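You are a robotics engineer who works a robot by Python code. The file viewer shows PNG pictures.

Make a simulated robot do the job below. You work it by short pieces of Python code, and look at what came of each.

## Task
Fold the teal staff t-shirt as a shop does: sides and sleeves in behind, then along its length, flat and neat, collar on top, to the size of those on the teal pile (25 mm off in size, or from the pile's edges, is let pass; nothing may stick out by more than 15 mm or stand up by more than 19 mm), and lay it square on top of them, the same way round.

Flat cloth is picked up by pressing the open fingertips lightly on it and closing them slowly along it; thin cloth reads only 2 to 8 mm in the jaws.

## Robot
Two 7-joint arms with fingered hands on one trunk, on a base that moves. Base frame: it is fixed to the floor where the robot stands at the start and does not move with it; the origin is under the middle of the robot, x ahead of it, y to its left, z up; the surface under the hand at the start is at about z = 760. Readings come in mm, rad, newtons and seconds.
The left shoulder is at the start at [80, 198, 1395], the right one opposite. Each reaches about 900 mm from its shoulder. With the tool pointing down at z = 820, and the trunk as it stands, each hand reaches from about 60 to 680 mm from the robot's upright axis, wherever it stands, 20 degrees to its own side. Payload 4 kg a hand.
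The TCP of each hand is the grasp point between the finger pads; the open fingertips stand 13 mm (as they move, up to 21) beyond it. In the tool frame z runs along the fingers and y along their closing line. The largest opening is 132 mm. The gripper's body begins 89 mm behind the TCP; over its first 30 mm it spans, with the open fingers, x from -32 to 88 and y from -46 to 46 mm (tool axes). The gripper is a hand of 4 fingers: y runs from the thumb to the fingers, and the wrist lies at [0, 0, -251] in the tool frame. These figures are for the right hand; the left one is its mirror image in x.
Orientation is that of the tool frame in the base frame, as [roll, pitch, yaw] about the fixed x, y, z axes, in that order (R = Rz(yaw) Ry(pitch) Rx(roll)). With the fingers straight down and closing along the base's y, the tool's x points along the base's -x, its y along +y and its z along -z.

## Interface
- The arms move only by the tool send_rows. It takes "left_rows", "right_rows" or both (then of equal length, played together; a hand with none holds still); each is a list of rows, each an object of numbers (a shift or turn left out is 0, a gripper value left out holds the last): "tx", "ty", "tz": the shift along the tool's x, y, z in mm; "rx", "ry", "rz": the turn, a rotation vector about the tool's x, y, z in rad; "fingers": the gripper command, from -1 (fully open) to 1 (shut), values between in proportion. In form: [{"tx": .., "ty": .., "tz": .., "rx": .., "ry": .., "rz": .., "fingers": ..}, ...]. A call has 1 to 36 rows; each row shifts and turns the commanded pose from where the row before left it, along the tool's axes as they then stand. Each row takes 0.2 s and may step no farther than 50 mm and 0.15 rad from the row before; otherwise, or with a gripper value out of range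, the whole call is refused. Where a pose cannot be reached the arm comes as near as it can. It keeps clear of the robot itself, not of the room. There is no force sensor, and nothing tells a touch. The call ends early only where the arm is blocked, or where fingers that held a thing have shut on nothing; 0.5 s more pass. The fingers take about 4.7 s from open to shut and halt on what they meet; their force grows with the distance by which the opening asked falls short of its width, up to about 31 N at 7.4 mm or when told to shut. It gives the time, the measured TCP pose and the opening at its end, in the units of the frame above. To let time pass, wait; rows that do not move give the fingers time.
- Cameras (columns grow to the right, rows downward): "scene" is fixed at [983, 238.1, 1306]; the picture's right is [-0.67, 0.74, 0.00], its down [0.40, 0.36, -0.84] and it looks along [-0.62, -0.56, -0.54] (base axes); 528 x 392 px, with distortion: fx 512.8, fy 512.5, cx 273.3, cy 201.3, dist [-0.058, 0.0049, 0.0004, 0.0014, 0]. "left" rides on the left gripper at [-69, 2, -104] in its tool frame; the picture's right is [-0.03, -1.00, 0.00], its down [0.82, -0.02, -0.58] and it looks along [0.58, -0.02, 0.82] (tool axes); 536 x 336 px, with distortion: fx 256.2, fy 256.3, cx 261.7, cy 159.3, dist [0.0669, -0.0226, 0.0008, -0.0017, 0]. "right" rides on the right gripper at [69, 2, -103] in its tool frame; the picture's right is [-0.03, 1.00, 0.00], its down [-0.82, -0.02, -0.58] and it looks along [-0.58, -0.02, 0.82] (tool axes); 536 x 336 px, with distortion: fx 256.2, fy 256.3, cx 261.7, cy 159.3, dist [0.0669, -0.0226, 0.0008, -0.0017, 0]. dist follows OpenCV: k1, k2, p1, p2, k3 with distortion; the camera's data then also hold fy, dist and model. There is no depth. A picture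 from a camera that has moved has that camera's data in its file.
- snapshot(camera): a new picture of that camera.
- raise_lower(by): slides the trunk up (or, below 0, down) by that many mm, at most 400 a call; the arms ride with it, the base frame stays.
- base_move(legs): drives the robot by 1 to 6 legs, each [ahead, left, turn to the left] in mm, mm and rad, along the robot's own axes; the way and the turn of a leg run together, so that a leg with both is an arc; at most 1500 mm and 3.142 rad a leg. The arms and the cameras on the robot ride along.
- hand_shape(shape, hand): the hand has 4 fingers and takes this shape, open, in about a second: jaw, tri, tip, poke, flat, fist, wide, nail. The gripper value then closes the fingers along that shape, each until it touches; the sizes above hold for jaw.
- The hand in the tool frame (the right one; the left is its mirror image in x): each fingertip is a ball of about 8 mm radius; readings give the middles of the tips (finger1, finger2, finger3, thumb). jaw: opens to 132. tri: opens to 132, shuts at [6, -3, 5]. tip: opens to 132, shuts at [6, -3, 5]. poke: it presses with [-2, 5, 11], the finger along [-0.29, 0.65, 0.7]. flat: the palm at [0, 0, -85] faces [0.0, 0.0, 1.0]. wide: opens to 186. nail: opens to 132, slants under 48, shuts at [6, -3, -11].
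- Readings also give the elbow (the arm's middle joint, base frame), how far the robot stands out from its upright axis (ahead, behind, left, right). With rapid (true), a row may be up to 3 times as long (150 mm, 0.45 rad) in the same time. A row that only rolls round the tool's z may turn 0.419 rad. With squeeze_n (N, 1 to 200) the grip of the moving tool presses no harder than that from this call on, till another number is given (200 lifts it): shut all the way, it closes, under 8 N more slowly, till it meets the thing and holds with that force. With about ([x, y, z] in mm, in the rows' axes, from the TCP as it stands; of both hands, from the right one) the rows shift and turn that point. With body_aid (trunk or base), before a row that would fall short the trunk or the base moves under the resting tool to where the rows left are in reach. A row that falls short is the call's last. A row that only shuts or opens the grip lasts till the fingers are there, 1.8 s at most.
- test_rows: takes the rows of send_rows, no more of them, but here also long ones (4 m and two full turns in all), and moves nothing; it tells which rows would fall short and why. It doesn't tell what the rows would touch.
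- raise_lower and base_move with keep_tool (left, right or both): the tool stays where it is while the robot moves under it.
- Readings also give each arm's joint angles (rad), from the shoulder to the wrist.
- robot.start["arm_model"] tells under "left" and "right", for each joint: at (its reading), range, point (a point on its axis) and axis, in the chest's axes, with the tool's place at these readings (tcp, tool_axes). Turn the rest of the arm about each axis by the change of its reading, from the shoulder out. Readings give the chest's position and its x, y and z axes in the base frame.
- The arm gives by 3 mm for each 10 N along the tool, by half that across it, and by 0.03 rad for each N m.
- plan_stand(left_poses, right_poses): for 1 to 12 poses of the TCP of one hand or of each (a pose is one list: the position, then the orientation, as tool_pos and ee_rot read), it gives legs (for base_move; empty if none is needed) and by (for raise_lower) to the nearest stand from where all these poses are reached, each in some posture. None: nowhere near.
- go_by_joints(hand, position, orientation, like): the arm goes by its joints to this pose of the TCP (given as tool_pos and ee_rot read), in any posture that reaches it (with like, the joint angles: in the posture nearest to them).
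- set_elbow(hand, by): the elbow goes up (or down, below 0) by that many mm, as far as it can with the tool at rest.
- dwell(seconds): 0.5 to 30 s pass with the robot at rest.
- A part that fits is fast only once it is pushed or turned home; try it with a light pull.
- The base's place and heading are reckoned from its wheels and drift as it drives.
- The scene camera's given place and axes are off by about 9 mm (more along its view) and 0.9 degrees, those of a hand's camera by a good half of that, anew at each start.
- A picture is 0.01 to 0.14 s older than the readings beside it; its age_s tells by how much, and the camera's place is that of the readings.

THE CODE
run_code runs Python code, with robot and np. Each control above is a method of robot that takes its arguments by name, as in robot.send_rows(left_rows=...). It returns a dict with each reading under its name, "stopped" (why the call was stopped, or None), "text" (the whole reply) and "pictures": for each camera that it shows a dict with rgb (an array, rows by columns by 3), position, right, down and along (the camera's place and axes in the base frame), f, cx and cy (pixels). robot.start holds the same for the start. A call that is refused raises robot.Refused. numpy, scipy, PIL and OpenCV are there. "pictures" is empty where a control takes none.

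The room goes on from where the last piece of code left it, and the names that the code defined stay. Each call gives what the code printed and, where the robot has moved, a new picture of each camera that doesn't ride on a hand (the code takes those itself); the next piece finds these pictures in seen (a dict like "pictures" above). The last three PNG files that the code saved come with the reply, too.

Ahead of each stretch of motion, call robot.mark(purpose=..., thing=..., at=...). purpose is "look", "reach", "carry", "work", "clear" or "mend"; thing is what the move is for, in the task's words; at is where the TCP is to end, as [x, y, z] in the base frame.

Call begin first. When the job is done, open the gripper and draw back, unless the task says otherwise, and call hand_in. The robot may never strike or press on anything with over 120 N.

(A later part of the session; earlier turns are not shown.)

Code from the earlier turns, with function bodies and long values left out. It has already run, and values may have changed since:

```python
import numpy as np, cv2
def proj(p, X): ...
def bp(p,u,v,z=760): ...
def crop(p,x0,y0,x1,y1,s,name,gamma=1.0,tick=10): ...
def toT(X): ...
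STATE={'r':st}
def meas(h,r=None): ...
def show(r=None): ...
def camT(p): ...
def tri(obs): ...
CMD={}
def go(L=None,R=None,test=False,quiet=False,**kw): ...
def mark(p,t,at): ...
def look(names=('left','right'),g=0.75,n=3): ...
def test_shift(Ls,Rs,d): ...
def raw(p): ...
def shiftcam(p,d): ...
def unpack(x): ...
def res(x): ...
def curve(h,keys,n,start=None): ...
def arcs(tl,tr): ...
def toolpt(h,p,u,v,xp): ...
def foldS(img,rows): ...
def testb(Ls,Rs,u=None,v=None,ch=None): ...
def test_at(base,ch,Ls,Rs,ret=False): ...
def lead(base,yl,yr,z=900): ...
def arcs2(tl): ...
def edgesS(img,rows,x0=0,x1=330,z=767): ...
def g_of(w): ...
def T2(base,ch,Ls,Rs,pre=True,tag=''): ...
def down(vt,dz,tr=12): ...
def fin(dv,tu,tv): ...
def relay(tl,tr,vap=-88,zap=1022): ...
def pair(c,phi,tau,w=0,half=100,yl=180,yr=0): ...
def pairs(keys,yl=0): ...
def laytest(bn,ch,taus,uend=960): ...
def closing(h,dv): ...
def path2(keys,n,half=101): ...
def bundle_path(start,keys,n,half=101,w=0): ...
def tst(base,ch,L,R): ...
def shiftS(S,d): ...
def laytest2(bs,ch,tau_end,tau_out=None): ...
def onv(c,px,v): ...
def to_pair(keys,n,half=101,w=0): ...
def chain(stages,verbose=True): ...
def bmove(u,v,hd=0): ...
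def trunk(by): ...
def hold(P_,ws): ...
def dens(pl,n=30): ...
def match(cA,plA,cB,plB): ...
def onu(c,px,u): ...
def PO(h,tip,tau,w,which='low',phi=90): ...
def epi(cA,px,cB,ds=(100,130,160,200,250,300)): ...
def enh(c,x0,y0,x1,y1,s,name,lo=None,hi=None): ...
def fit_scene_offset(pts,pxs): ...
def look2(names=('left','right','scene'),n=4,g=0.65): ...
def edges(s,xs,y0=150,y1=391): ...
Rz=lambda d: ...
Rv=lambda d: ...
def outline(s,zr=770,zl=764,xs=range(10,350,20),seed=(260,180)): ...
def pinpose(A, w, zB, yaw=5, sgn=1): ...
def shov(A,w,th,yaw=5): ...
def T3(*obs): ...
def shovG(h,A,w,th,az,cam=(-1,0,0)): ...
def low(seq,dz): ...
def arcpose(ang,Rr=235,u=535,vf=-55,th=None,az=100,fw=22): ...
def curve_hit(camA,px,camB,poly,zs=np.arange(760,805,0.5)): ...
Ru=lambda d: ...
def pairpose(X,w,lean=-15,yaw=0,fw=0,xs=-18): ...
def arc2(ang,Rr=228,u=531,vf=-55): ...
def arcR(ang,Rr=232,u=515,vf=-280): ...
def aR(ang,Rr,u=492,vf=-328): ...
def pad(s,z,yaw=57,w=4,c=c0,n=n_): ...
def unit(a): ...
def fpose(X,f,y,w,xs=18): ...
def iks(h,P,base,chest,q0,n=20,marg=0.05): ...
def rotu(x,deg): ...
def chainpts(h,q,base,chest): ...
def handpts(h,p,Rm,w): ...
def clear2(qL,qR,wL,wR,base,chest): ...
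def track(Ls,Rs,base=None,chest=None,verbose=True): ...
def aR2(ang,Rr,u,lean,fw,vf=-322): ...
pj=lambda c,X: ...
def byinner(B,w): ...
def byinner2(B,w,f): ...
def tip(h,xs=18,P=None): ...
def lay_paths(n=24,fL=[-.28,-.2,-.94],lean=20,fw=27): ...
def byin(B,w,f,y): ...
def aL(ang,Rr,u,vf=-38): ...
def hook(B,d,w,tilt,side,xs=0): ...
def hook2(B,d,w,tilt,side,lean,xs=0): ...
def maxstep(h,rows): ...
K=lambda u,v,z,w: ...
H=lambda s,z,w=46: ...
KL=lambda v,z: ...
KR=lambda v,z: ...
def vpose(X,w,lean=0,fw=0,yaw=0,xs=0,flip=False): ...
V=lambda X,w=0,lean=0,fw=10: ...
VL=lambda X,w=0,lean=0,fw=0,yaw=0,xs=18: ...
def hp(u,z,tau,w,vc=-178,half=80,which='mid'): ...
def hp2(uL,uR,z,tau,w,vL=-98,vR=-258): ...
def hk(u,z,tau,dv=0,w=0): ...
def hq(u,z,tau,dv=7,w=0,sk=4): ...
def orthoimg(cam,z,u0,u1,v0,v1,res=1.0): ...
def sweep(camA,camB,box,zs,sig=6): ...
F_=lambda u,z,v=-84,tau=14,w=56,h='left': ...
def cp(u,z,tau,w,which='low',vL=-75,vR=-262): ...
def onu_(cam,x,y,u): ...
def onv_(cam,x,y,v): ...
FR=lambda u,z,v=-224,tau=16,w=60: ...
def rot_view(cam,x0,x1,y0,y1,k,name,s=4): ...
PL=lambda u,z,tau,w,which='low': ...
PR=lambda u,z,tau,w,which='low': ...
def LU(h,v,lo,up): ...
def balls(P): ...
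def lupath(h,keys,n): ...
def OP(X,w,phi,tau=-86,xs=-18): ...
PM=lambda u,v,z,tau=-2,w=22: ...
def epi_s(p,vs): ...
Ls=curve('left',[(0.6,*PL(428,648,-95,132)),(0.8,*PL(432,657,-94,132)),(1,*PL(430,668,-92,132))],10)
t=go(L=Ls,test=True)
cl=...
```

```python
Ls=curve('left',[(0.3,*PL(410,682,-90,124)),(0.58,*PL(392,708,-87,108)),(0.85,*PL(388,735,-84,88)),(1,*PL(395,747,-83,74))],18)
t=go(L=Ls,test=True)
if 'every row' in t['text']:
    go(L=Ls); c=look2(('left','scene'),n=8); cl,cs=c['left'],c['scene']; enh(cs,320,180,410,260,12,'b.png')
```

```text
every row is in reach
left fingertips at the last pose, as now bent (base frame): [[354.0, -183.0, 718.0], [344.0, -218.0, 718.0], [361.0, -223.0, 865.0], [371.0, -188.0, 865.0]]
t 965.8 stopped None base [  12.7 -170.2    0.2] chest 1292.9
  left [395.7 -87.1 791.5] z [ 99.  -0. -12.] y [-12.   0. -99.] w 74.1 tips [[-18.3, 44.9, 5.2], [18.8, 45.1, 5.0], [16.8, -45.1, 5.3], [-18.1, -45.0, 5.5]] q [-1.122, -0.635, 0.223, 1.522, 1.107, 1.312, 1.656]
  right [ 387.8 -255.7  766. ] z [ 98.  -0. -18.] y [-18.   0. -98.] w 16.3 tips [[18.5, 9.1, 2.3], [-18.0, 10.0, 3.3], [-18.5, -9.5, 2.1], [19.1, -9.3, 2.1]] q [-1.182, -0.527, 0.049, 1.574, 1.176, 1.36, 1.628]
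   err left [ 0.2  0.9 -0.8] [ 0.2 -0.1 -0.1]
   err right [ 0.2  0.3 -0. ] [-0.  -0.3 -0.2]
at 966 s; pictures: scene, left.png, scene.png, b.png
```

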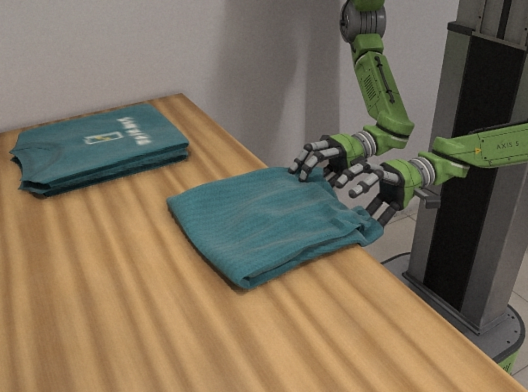

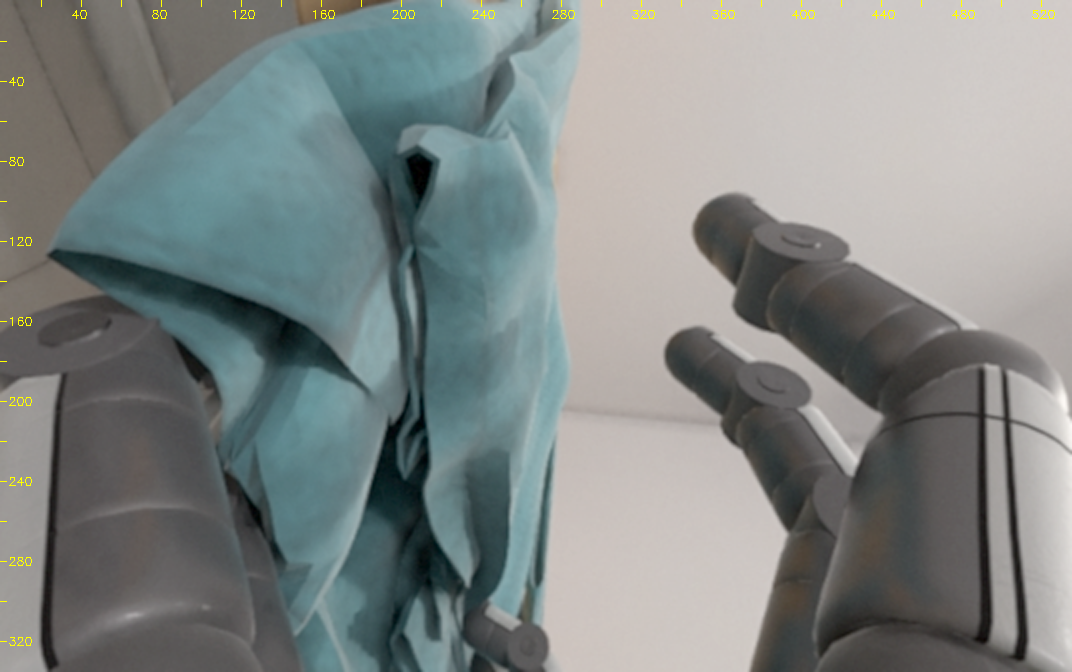

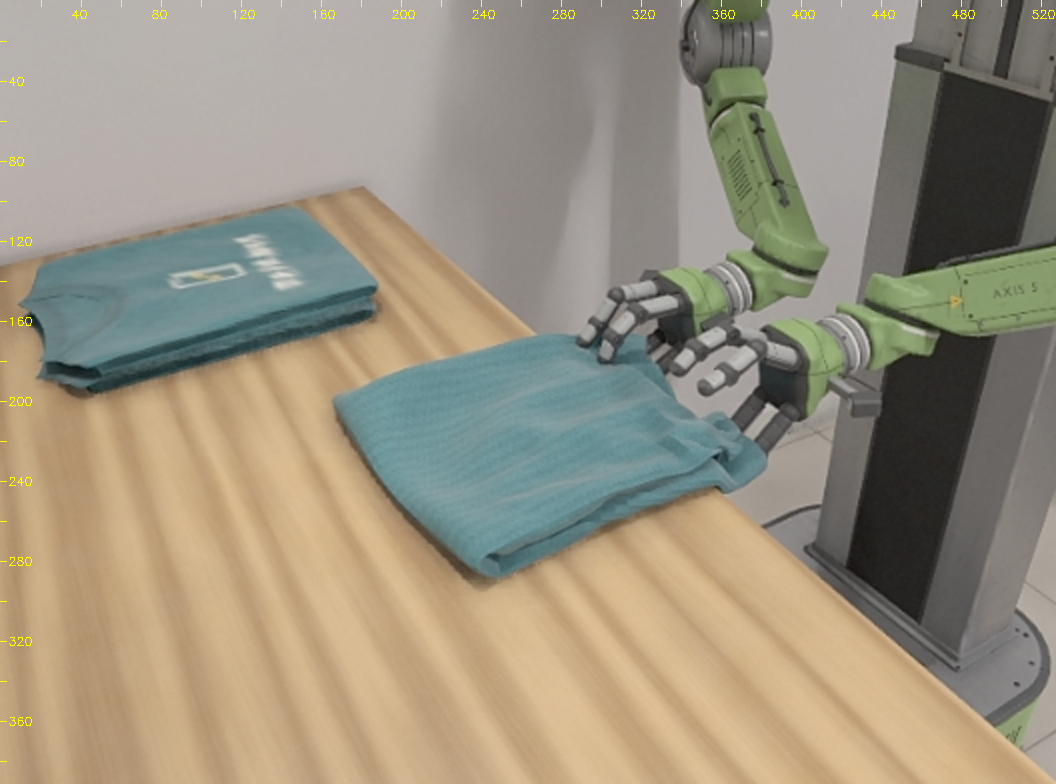

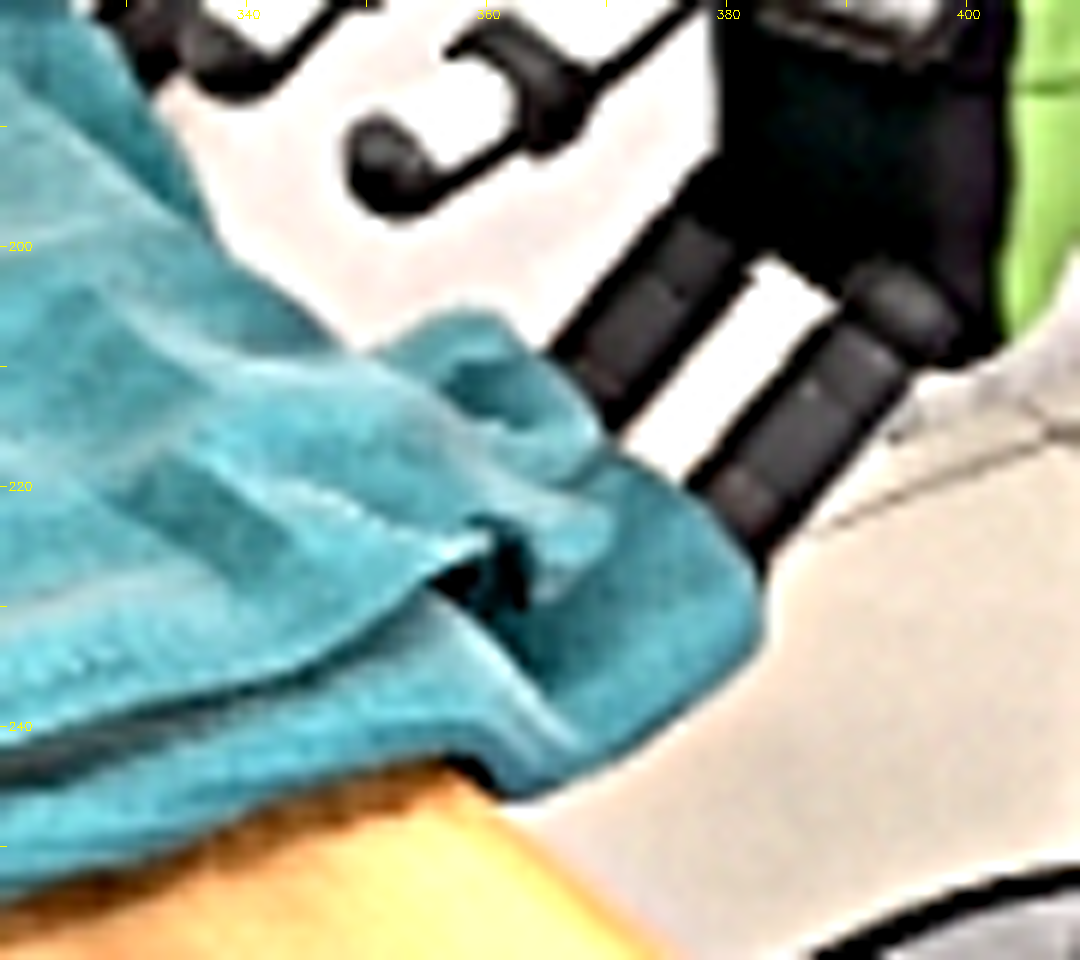

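```python
Ls=lupath('left',[(0.3,-87,396,757,404,822),(0.7,-87,396,758,402,795),(1,-87,396,758,399,774.2)],16)
Ls+=[(Ls[-1][0],Ls[-1][1],0)]*2
t=go(L=Ls,test=True); print(maxstep('left',Ls))
if 'every row' in t['text']:
    go(L=Ls); c=look2(n=8); cl,cr,cs=c['left'],c['right'],c['scene']; enh(cs,280,150,410,260,8,'b.png'); crop(cl,0,0,536,336,2,'d.png',0.65,20)
```

```text
every row is in reach
left fingertips at the last pose, as now bent (base frame): [[351.0, -181.0, 721.0], [341.0, -216.0, 721.0], [356.0, -221.0, 810.0], [367.0, -186.0, 810.0]]
(np.float64(2.201975789184622), np.float64(0.007968832202100307))
t 970.2 stopped None base [  12.7 -170.2    0.2] chest 1292.9
  left [392.7 -86.5 766.2] z [ 98.  -0. -19.] y [-19.   0. -98.] w 17.3 tips [[-18.3, 7.2, 1.3], [17.7, 9.2, 1.0], [17.8, -9.9, 2.5], [-19.4, -11.2, 2.2]] q [-1.122, -0.616, 0.213, 1.487, 1.173, 1.278, 1.67]
  right [ 387.7 -255.7  766. ] z [ 98.  -0. -18.] y [-18.  -0. -98.] w 16.3 tips [[18.5, 9.1, 2.3], [-18.0, 10.0, 3.3], [-18.5, -9.5, 2.1], [19.1, -9.3, 2.1]] q [-1.182, -0.527, 0.049, 1.574, 1.176, 1.358, 1.628]
   err left [ 0.1  0.5 -0.8] [ 0.   0.2 -0.1]
   err right [ 0.1  0.3 -0. ] [-0.1 -0.3 -0.2]
at 974 s; pictures: scene, scene.png, b.png, d.png
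```

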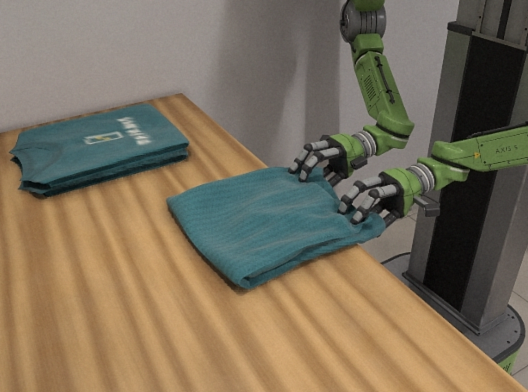

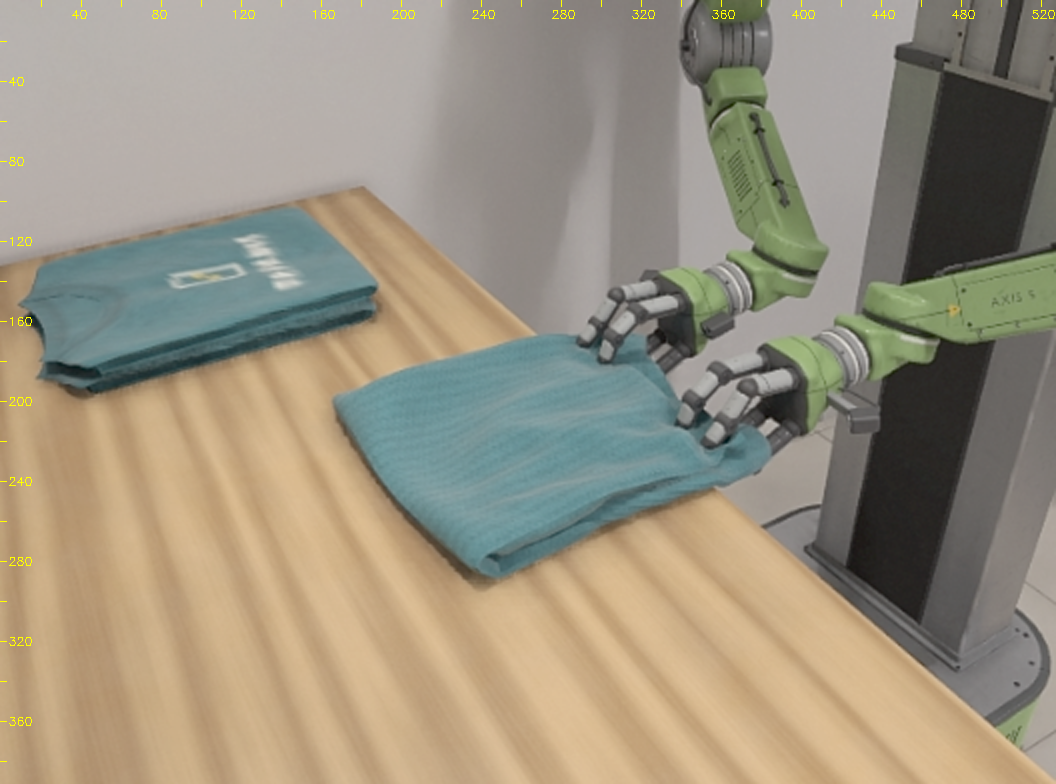

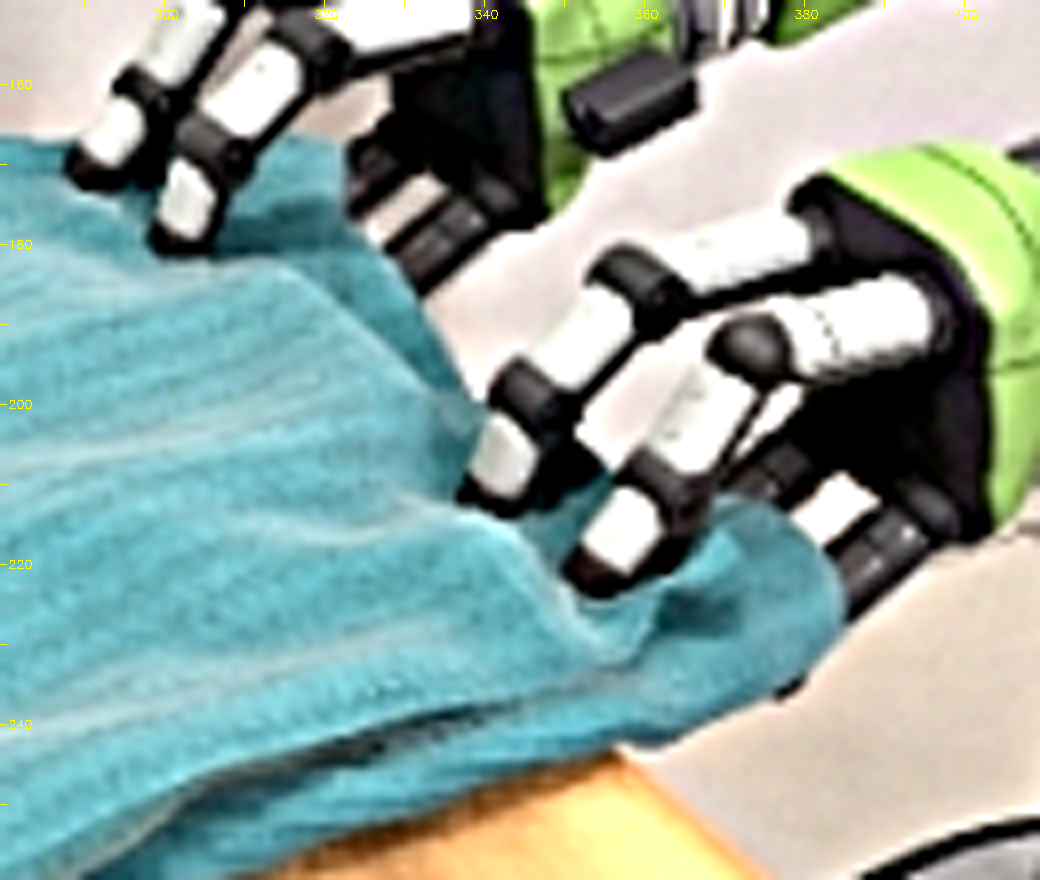

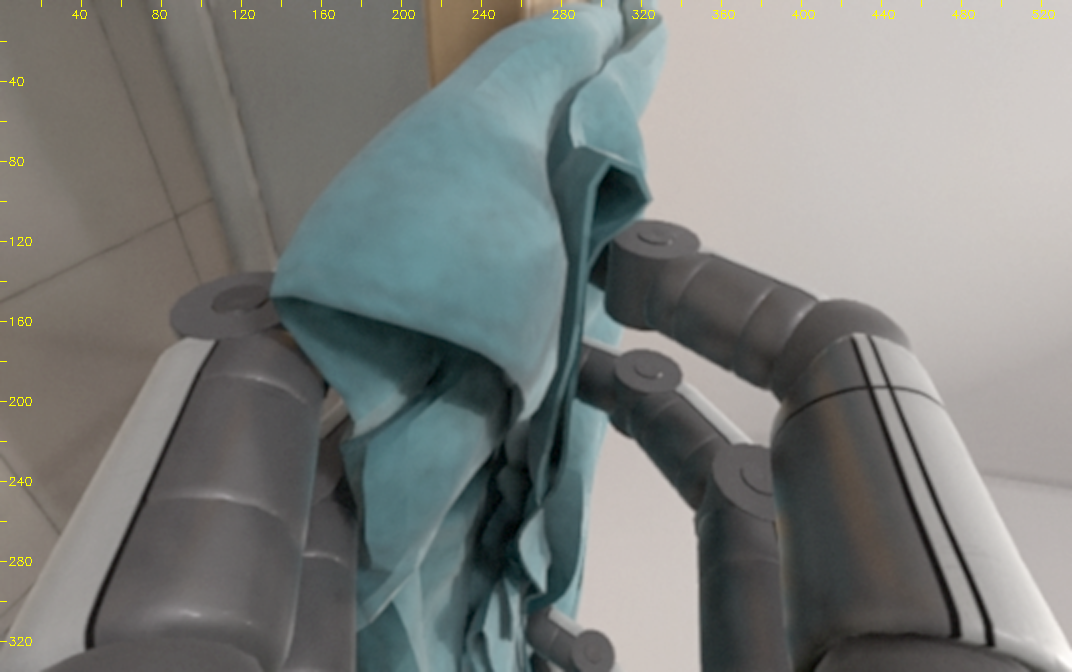

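```python
print(balls(CMD['left']),balls(CMD['right']))
def cq(u,z,tau,vc=-171.5,w=0,half=84.5,du=2.5,dz=0):
    return PO('left',[u+du,vc+half,z+dz],tau,w,'mid'),PO('right',[u-du,vc-half,z-dz],tau,w,'mid')
def path2h(keys,n,start=None,**kw):
    s=start or (CMD['left'],CMD['right'])
    Ps=[cq(*k[1:],**kw) for k in keys]
    return curve('left',[(k[0],*P[0]) for k,P in zip(keys,Ps)],n,start=s[0]),curve('right',[(k[0],*P[1]) for k,P in zip(keys,Ps)],n,start=s[1])
keysU=[(0.15,400,788,-73),(0.4,440,860,-56),(0.65,495,950,-40),(0.85,535,1035,-30),(1,540,1100,-25)]
Ls,Rs=path2h(keysU,30)
t=go(L=Ls,R=Rs,test=True); tr=track(Ls,Rs,verbose=False); print([int(x[4][0]) for x in tr],maxstep('left',Ls))
print([float(x[2]) for x in tr][::3])
```

```text
(array([396., -87., 758.]), array([399., -87., 774.])) (array([ 391., -256.,  757.]), array([ 394., -256.,  773.]))
every row is in reach
left fingertips at the last pose, as now bent (base frame): [[490.0, -224.0, 1100.0], [478.0, -258.0, 1099.0], [495.0, -264.0, 1107.0], [507.0, -228.0, 1107.0]]
right fingertips at the last pose, as now bent (base frame): [[423.0, -419.0, 1098.0], [433.0, -384.0, 1097.0], [450.0, -389.0, 1106.0], [439.0, -425.0, 1106.0]]
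[59, 59, 59, 59, 59, 59, 59, 59, 59, 59, 59, 59, 59, 59, 59, 59, 59, 59, 59, 59, 59, 59, 59, 59, 59, 59, 59, 59, 59, 59] (np.float64(16.4925945000049), np.float64(0.039560796378538474))
[1.22, 1.37, 1.62, 1.95, 2.2, 2.32, 2.33, 2.27, 2.19, 2.08]
at 974 s; pictures: scene
```

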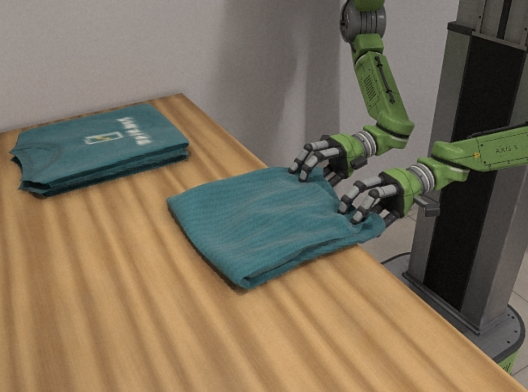

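```python
PV=-594
def lay(keys,n,k0):
    s=cq(*k0,vc=PV,du=0); L_,R_=path2h(keys,n,start=s,vc=PV,du=0); return [s[0]]+L_,[s[1]]+R_
L1,R1=lay([(0.25,530,1062,-22),(1,660,965,-8)],10,(530,1100,-25))
L2,R2=lay([(0.45,745,880,12),(0.8,792,803,33),(0.9,840,812,33),(1,900,850,22)],20,(660,965,-8))
for b in [(13,-515,0),(60,-515,0),(120,-515,0)]: test_at(b,1293,L1,R1)
for b in [(415,-515,0),(380,-515,0),(340,-515,0)]:
    for ch in (1293,1340): test_at(b,ch,L2,R2)
```

```text
(13, -515, 0) 1293 ['every row is in reach']
(60, -515, 0) 1293 ['every row is in reach']
(120, -515, 0) 1293 ['left hand would fall short: row 1, 2, 3 (row 1: joint 3, 6 at its end (1 is at the shoulder); short by 13.0 mm and 0.035 rad; another posture of the a', 'right hand would fall short: row 1, 2 (row 1: joint 3, 6 at its end (1 is at the shoulder); short by 10.0 mm and 0.035 rad; another posture of the arm']
(415, -515, 0) 1293 ['right hand would fall short: row 1, 2, 3, 4, 5 (row 1: joint 2, 6 at its end (1 is at the shoulder); short by 6.0 mm and 0.035 rad; another posture of']
(415, -515, 0) 1340 ['every row is in reach']
(380, -515, 0) 1293 ['every row is in reach']
(380, -515, 0) 1340 ['every row is in reach']
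(340, -515, 0) 1293 ['every row is in reach']
(340, -515, 0) 1340 ['left hand would fall short: row 19, 20, 21 (row 19: the arm is stretched; short by 29.0 mm and 0.0 rad; the last pose is in reach with the trunk moved']
at 974 s; pictures: scene
```

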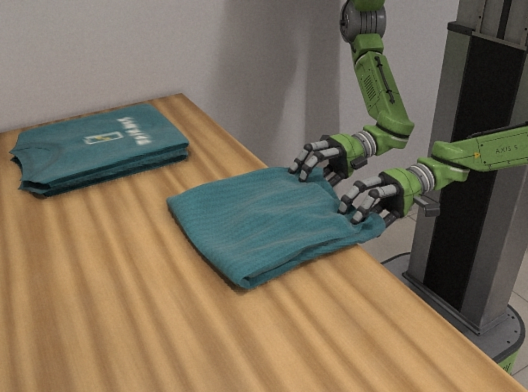

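```python
mark('carry','teal staff t-shirt',[540,-171,1105])
go(L=Ls[:20],R=Rs[:20]); c=look2(n=4)
```

```text
t 979.0 stopped None base [  12.7 -170.2    0.2] chest 1291.5
  left [498.9 -86.6 959.1] z [ 63.  -0. -77.] y [-77.   0. -63.] w 16.0 tips [[-18.0, 7.4, 2.0], [18.5, 10.6, 2.5], [17.9, -8.7, 0.3], [-18.6, -9.8, 1.4]] q [-0.426, -0.716, 1.133, 1.702, 2.323, 1.785, -0.197]
  right [ 494.3 -255.9  959.4] z [ 63.   0. -77.] y [-77.   0. -63.] w 15.0 tips [[18.2, 10.2, 3.2], [-17.8, 13.3, 4.4], [-18.2, -6.7, 1.6], [19.1, -8.8, 1.7]] q [-0.438, -0.518, 0.831, 1.915, 2.241, 1.937, -0.283]
   err left [ 0.9  0.4 -1.4] [-0.  -0.1 -0.1]
   err right [ 1.3  0.1 -1.1] [ 0.2 -0.1  0.1]
at 979 s; pictures: scene, left.png, right.png, scene.png
```

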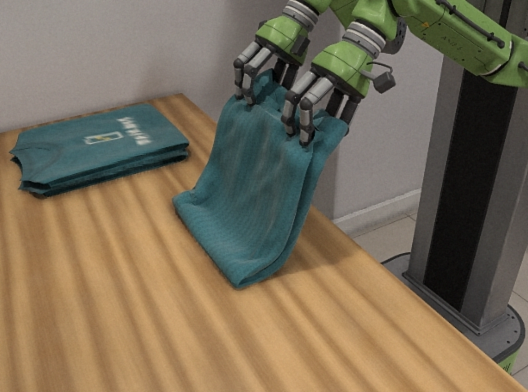

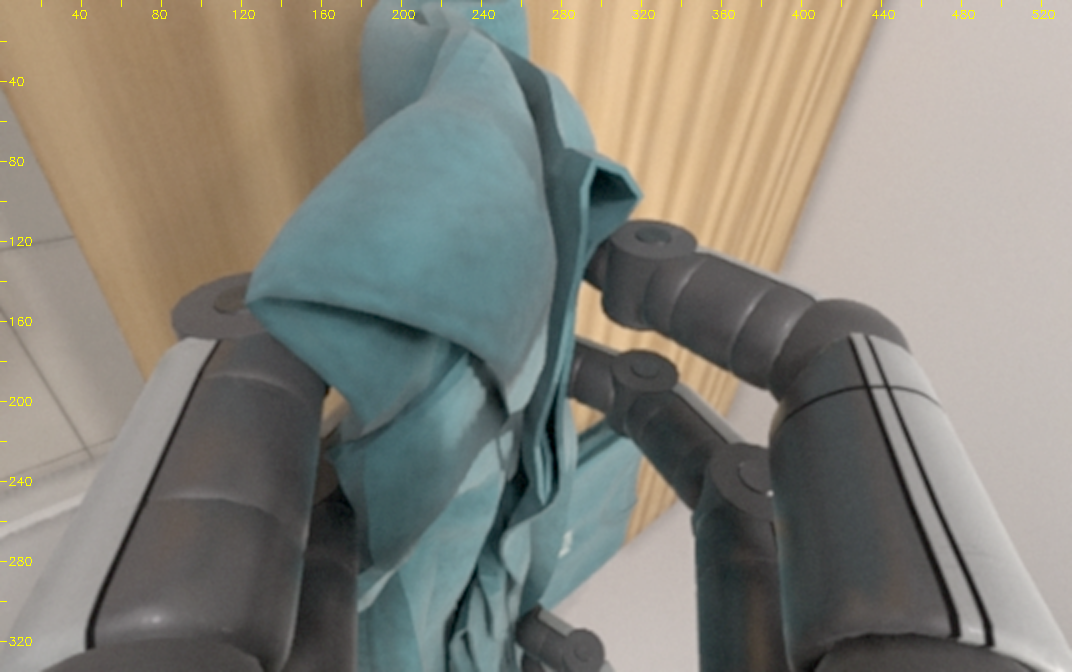

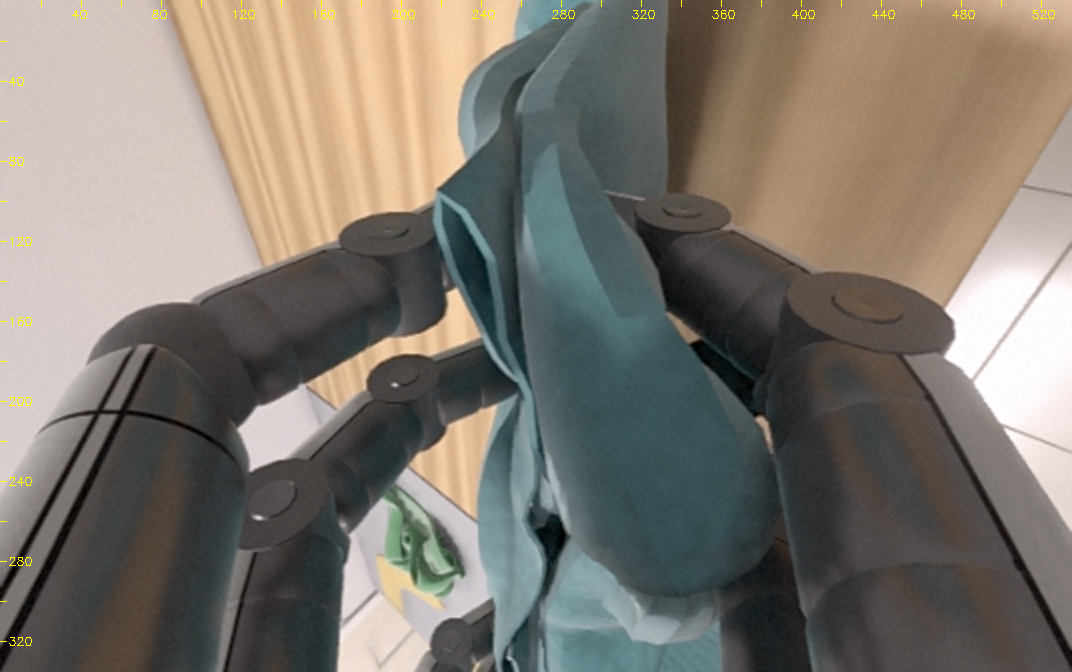

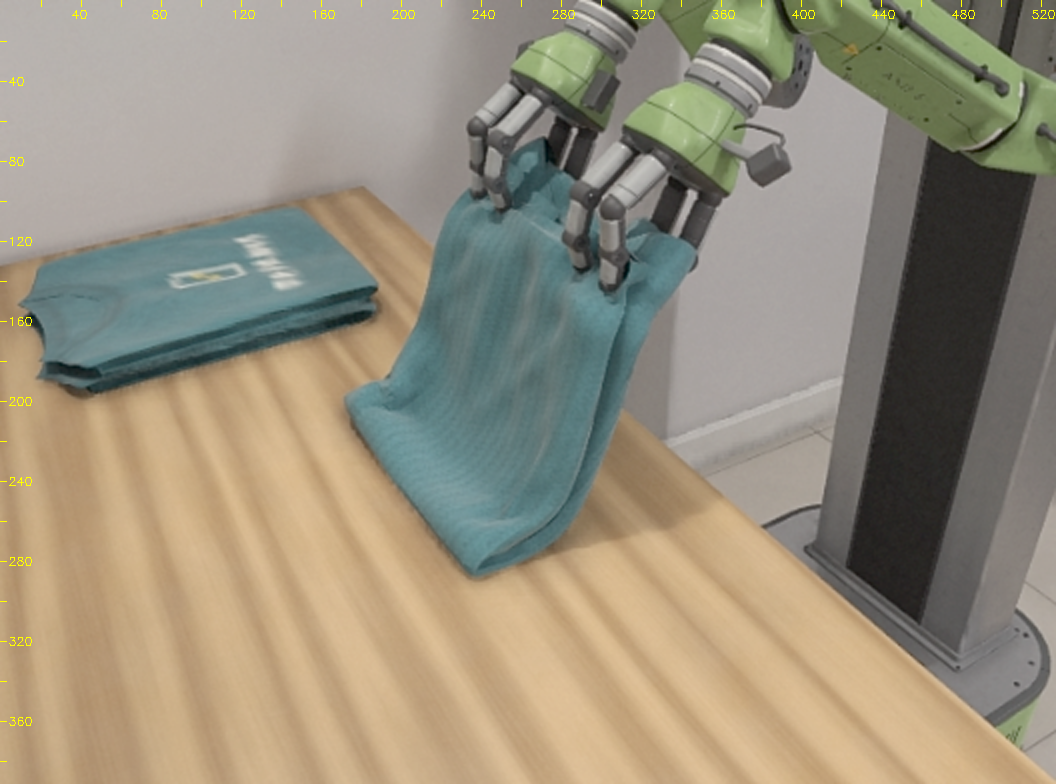

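```python
go(L=Ls[20:],R=Rs[20:]); c=look2(n=8); cl,cr,cs=c['left'],c['right'],c['scene']
print(STATE['r']['left_elbow'],toT(np.array(STATE['r']['right_elbow'],float)))
enh(cs,180,0,380,260,4,'a.png')
```

```text
t 982.2 stopped None base [  12.7 -170.2    0.2] chest 1293.9
  left [ 541.7  -86.5 1103. ] z [ 43.  -0. -90.] y [-90.   0. -43.] w 14.6 tips [[-18.1, 7.9, 2.9], [18.5, 10.6, 2.5], [17.9, -8.7, 0.3], [-19.3, -9.3, 1.6]] q [-0.318, -0.25, 1.571, 1.107, 1.876, 2.667, -0.895]
  right [ 535.9 -256.4 1104.4] z [ 42.  -0. -91.] y [-91.  -0. -42.] w 14.6 tips [[18.2, 10.2, 3.2], [-17.6, 14.0, 5.1], [-17.4, -5.6, -0.4], [19.1, -8.8, 1.7]] q [-0.328, -0.218, 1.503, 1.187, 1.73, 2.817, -1.026]
   err left [ 1.3  0.5 -1.5] [-0.1 -0.2 -0.1]
   err right [ 0.5 -0.4 -0.1] [-0.1  0.1 -0. ]
[202.0, -79.0, 1125.0] [ 221.3 -327.  1117. ]
at 983 s; pictures: scene, right.png, scene.png, a.png
```

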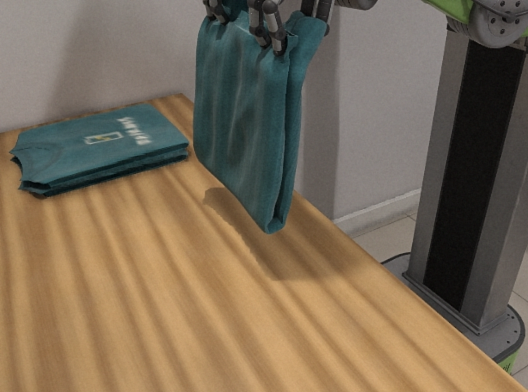

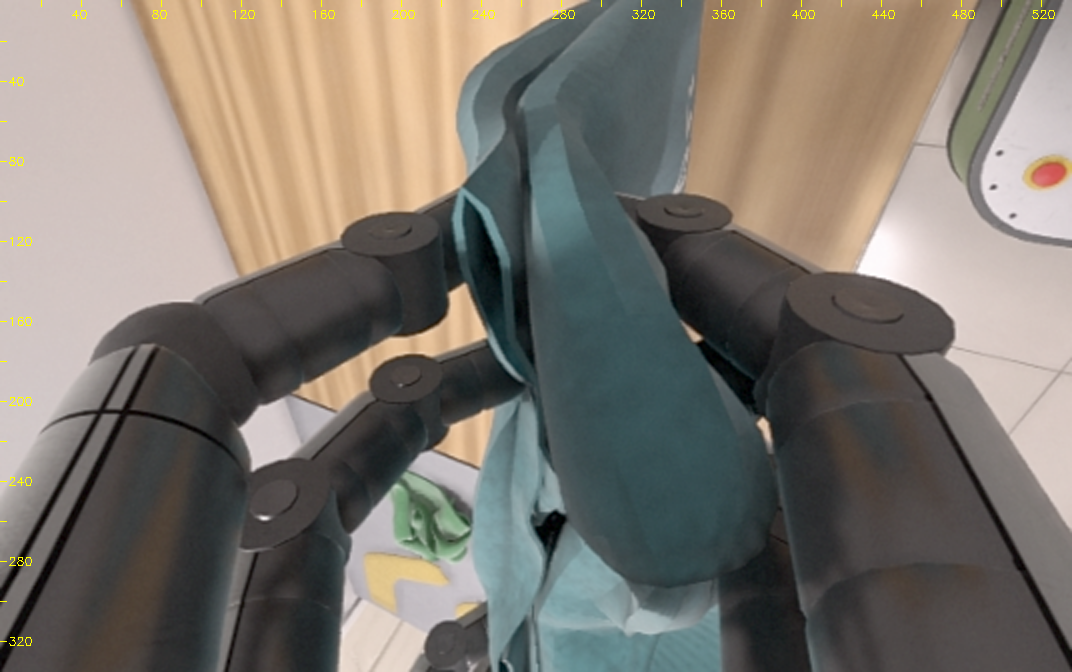

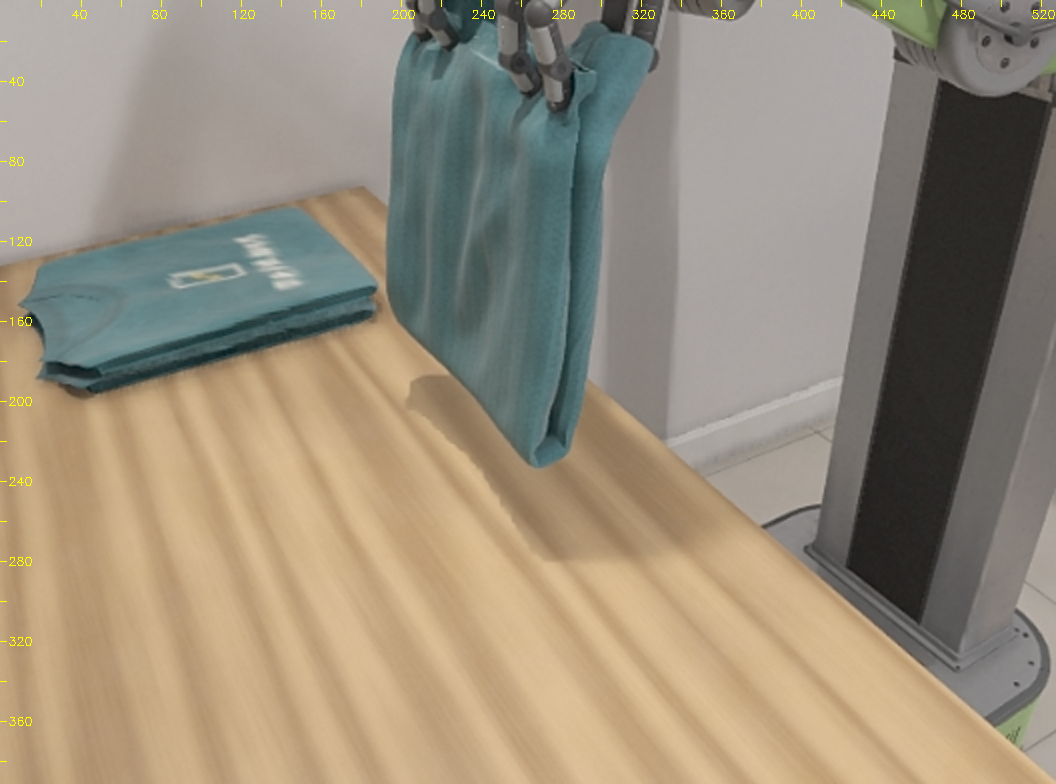

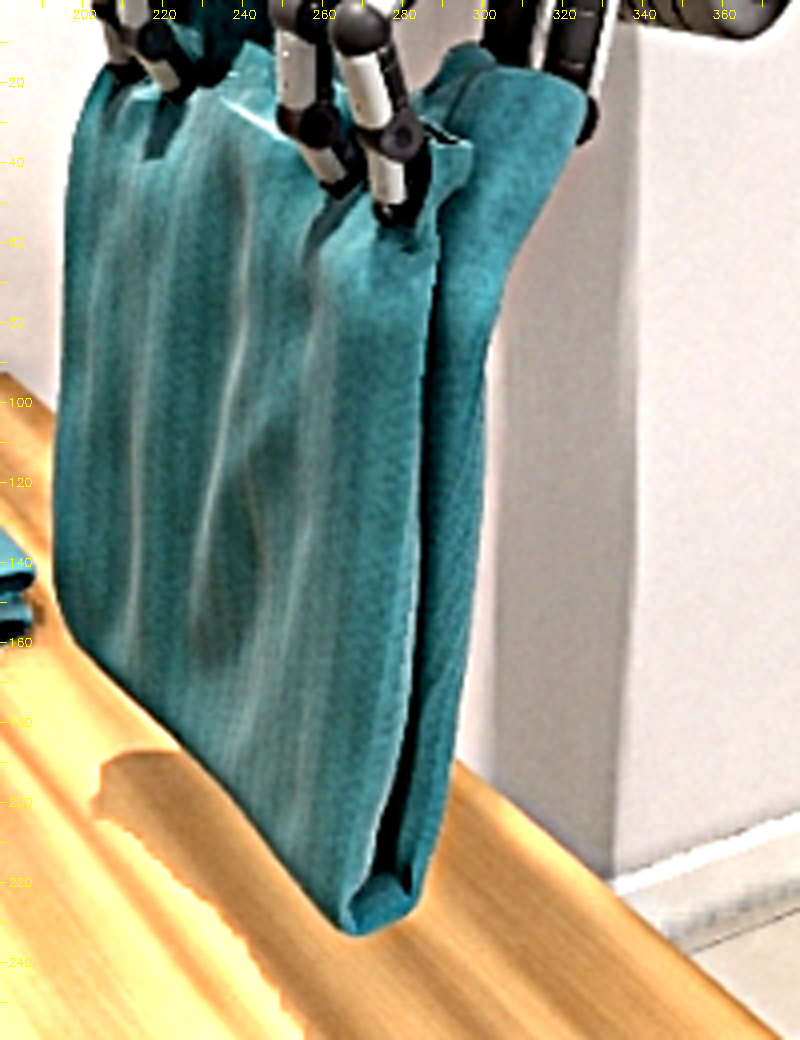

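```python
for h,s_ in (('left',1),('right',-1)):
    p,Rm=meas(h)
    for x in (-18,18): print(h,np.round(p+Rm@[x,-9,2]),np.round(proj(cs,p+Rm@[x,-9,2]),1))
for p in [(266,233),(274,232),(283,227)]: print(p,[onv_(cs,p[0],p[1]+2,v).round().tolist() for v in (-30,-40,-50)])
for p in [(193,150),(198,161),(225,187),(245,211)]: print(p,[onu_(cs,p[0],p[1]+2,u).round().tolist() for u in (545,560,575)])
qL=np.array(STATE['r']['left_joint angles']); qR=np.array(STATE['r']['right_joint angles'])
for b,LL,RR in [((30,-515,0),L1,R1),((370,-515,0),L2,R2)]:
    out=[]
    for a,b_ in zip(LL,RR):
        e,qR,el=iks('right',b_,b,1293,qR,n=1,marg=0.0)[0]
        A,p,Rm,_=chainpts('right',qR,b,1293); A+=handpts('right',p,Rm,40)
        out.append((round(e),int(min(x[0][1]-x[1] for x in A)),round(float(qR[5]),2)))
    print(b,out)
```

```text
left [ 551.  -69. 1105.] [278.7  50.2]
left [ 551. -105. 1105.] [264.9  43.2]
right [ 545. -238. 1106.] [225.3  20.5]
right [ 545. -274. 1106.] [215.5  15.7]
(266, 233) [[595.0, -30.0, 856.0], [589.0, -40.0, 848.0], [584.0, -50.0, 839.0]]
(274, 232) [[582.0, -30.0, 853.0], [576.0, -40.0, 845.0], [570.0, -50.0, 836.0]]
(283, 227) [[566.0, -30.0, 856.0], [560.0, -40.0, 848.0], [555.0, -50.0, 839.0]]
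(193, 150) [[545.0, -441.0, 791.0], [560.0, -398.0, 814.0], [575.0, -356.0, 837.0]]
(198, 161) [[545.0, -417.0, 776.0], [560.0, -375.0, 800.0], [575.0, -334.0, 824.0]]
(225, 187) [[545.0, -282.0, 783.0], [560.0, -247.0, 807.0], [575.0, -212.0, 830.0]]
(245, 211) [[545.0, -199.0, 777.0], [560.0, -168.0, 801.0], [575.0, -137.0, 824.0]]
(30, -515, 0) [(0, -774, 2.84), (0, -774, 2.82), (0, -773, 2.81), (0, -773, 2.8), (0, -772, 2.79), (0, -771, 2.77), (0, -769, 2.75), (0, -767, 2.71), (0, -767, 2.66), (0, -767, 2.59), (0, -767, 2.5)]
(370, -515, 0) [(2, -795, 2.86), (0, -792, 2.86), (0, -789, 2.86), (0, -787, 2.86), (0, -785, 2.86), (0, -783, 2.86), (0, -781, 2.86), (0, -780, 2.86), (0, -778, 2.86), (0, -776, 2.86), (0, -775, 2.86), (0, -773, 2.86), (0, -772, 2.86), (0, -770, 2.85), (0, -768, 2.85), (0, -767, 2.85), (0, -767, 2.85), (0, -767, 2.82), (0, -767, 2.79), (0, -767, 2.75), (0, -767, 2.72)]
at 983 s; pictures: none, as the robot has not moved
```

```python
mark('carry','teal staff t-shirt',[500,-594,1075])
bmove(13,-512,0); c=look2(n=8); cl,cr,cs=c['left'],c['right'],c['scene']
```

```text
t 985.8 stopped None base [  13.7 -516.6   -0.2] chest 1296.7
  left [ 543.9 -435.8 1103.4] z [ 43.  -0. -90.] y [-90.   1. -43.] w 14.6 tips [[-18.1, 7.9, 2.9], [18.5, 10.6, 2.5], [17.9, -8.7, 0.3], [-19.3, -9.3, 1.6]] q [-0.318, -0.246, 1.552, 1.126, 1.873, 2.672, -0.901]
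  right [ 537.7 -605.4 1103.5] z [ 42.  -0. -91.] y [-91.   1. -42.] w 14.6 tips [[18.2, 10.2, 3.2], [-17.6, 14.0, 5.1], [-17.4, -5.6, -0.4], [19.1, -8.8, 1.7]] q [-0.328, -0.251, 1.543, 1.15, 1.812, 2.73, -0.942]
at 987 s; pictures: scene, left.png, right.png, scene.png
```

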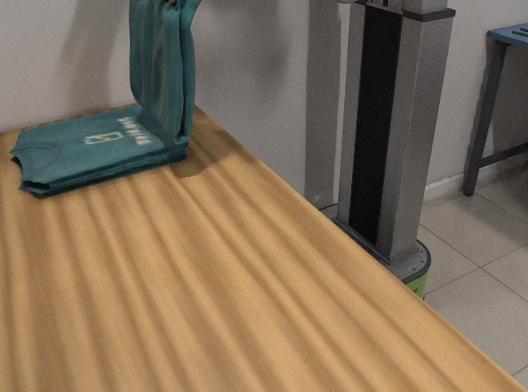

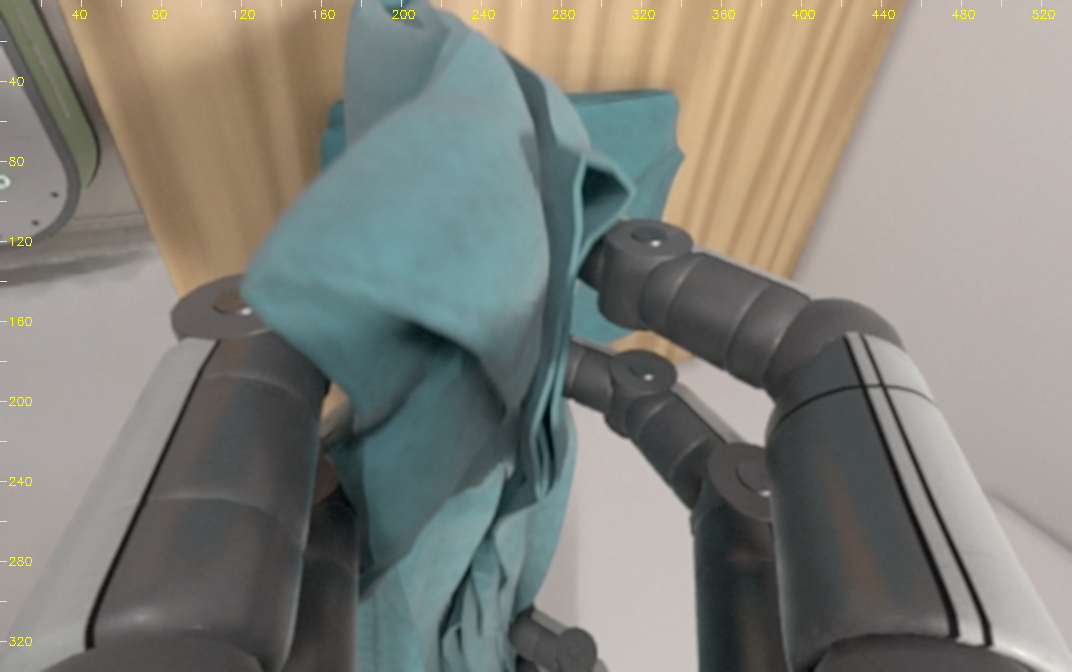

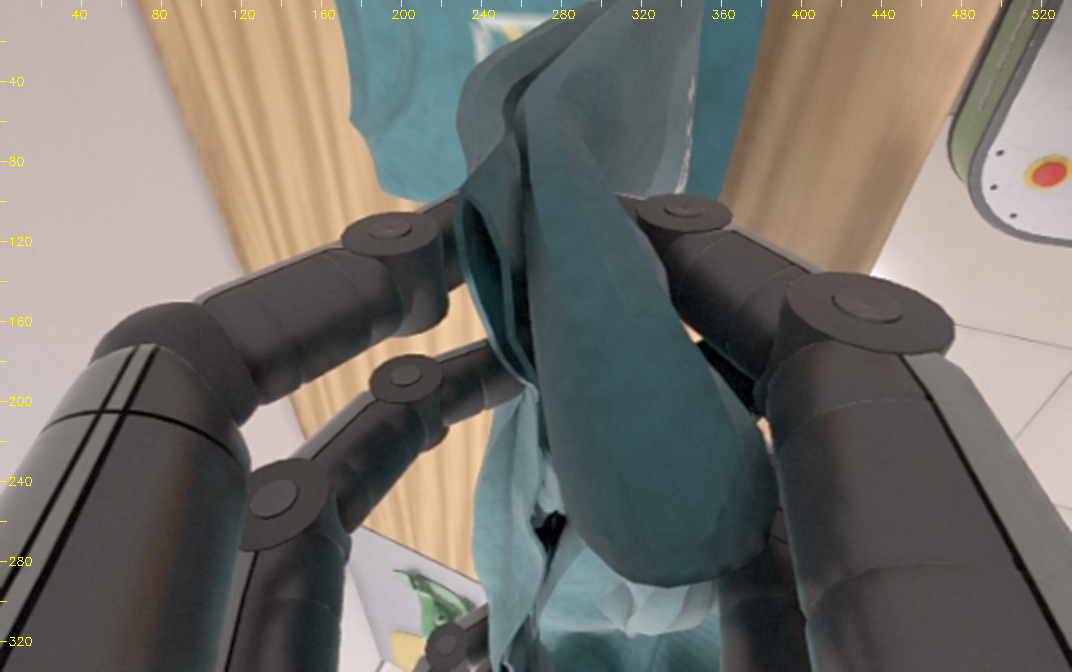

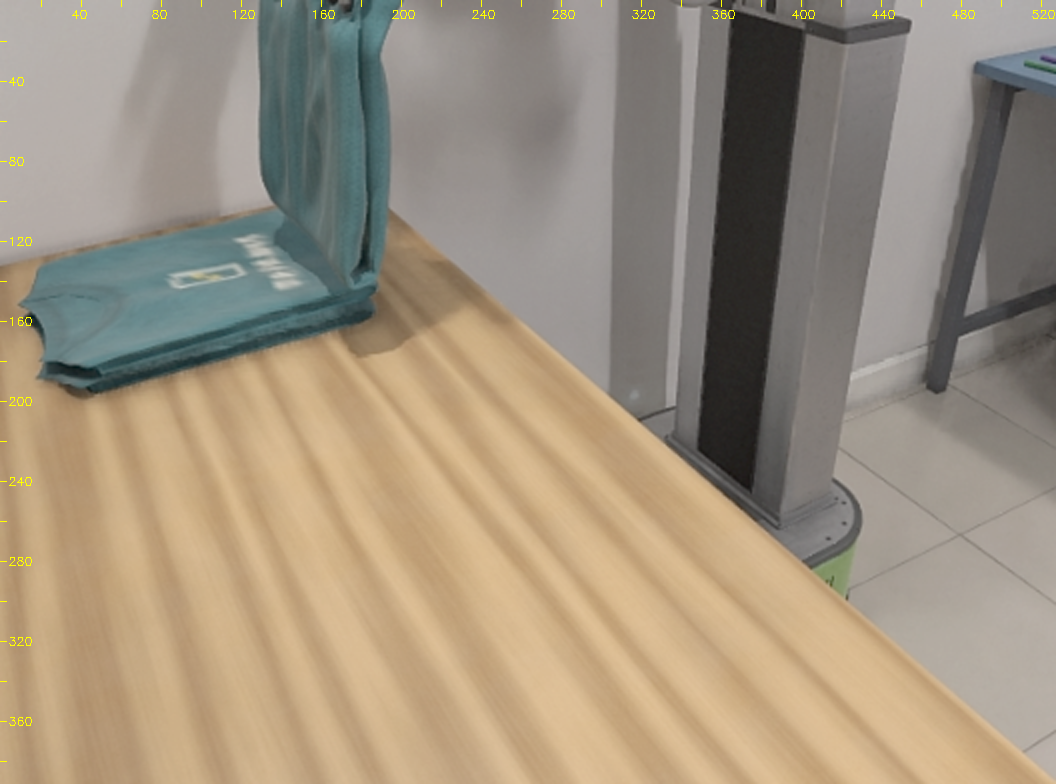

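```python
import inspect
show()
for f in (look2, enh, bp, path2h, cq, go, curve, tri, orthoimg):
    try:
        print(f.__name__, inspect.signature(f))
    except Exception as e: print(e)
c=look2(['left','right','scene'],3)
print(type(c))
```

```text
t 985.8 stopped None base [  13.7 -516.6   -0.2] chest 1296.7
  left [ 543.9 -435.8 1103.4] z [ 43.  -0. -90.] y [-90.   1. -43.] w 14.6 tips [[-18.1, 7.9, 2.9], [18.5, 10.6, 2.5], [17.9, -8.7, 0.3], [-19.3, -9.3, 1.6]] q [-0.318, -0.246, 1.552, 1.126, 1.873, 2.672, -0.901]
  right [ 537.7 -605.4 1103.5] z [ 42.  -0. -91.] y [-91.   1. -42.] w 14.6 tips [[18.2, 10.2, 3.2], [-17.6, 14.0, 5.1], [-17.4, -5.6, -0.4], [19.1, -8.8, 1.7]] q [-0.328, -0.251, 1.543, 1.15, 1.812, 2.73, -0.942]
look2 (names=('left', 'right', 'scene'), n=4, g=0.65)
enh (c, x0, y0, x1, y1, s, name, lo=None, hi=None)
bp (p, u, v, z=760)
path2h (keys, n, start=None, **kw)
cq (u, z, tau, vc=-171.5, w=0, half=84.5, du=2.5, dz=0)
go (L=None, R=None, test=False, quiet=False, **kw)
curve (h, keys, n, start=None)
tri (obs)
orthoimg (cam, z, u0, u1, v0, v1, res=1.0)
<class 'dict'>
at 987 s; pictures: left.png, right.png, scene.png
```

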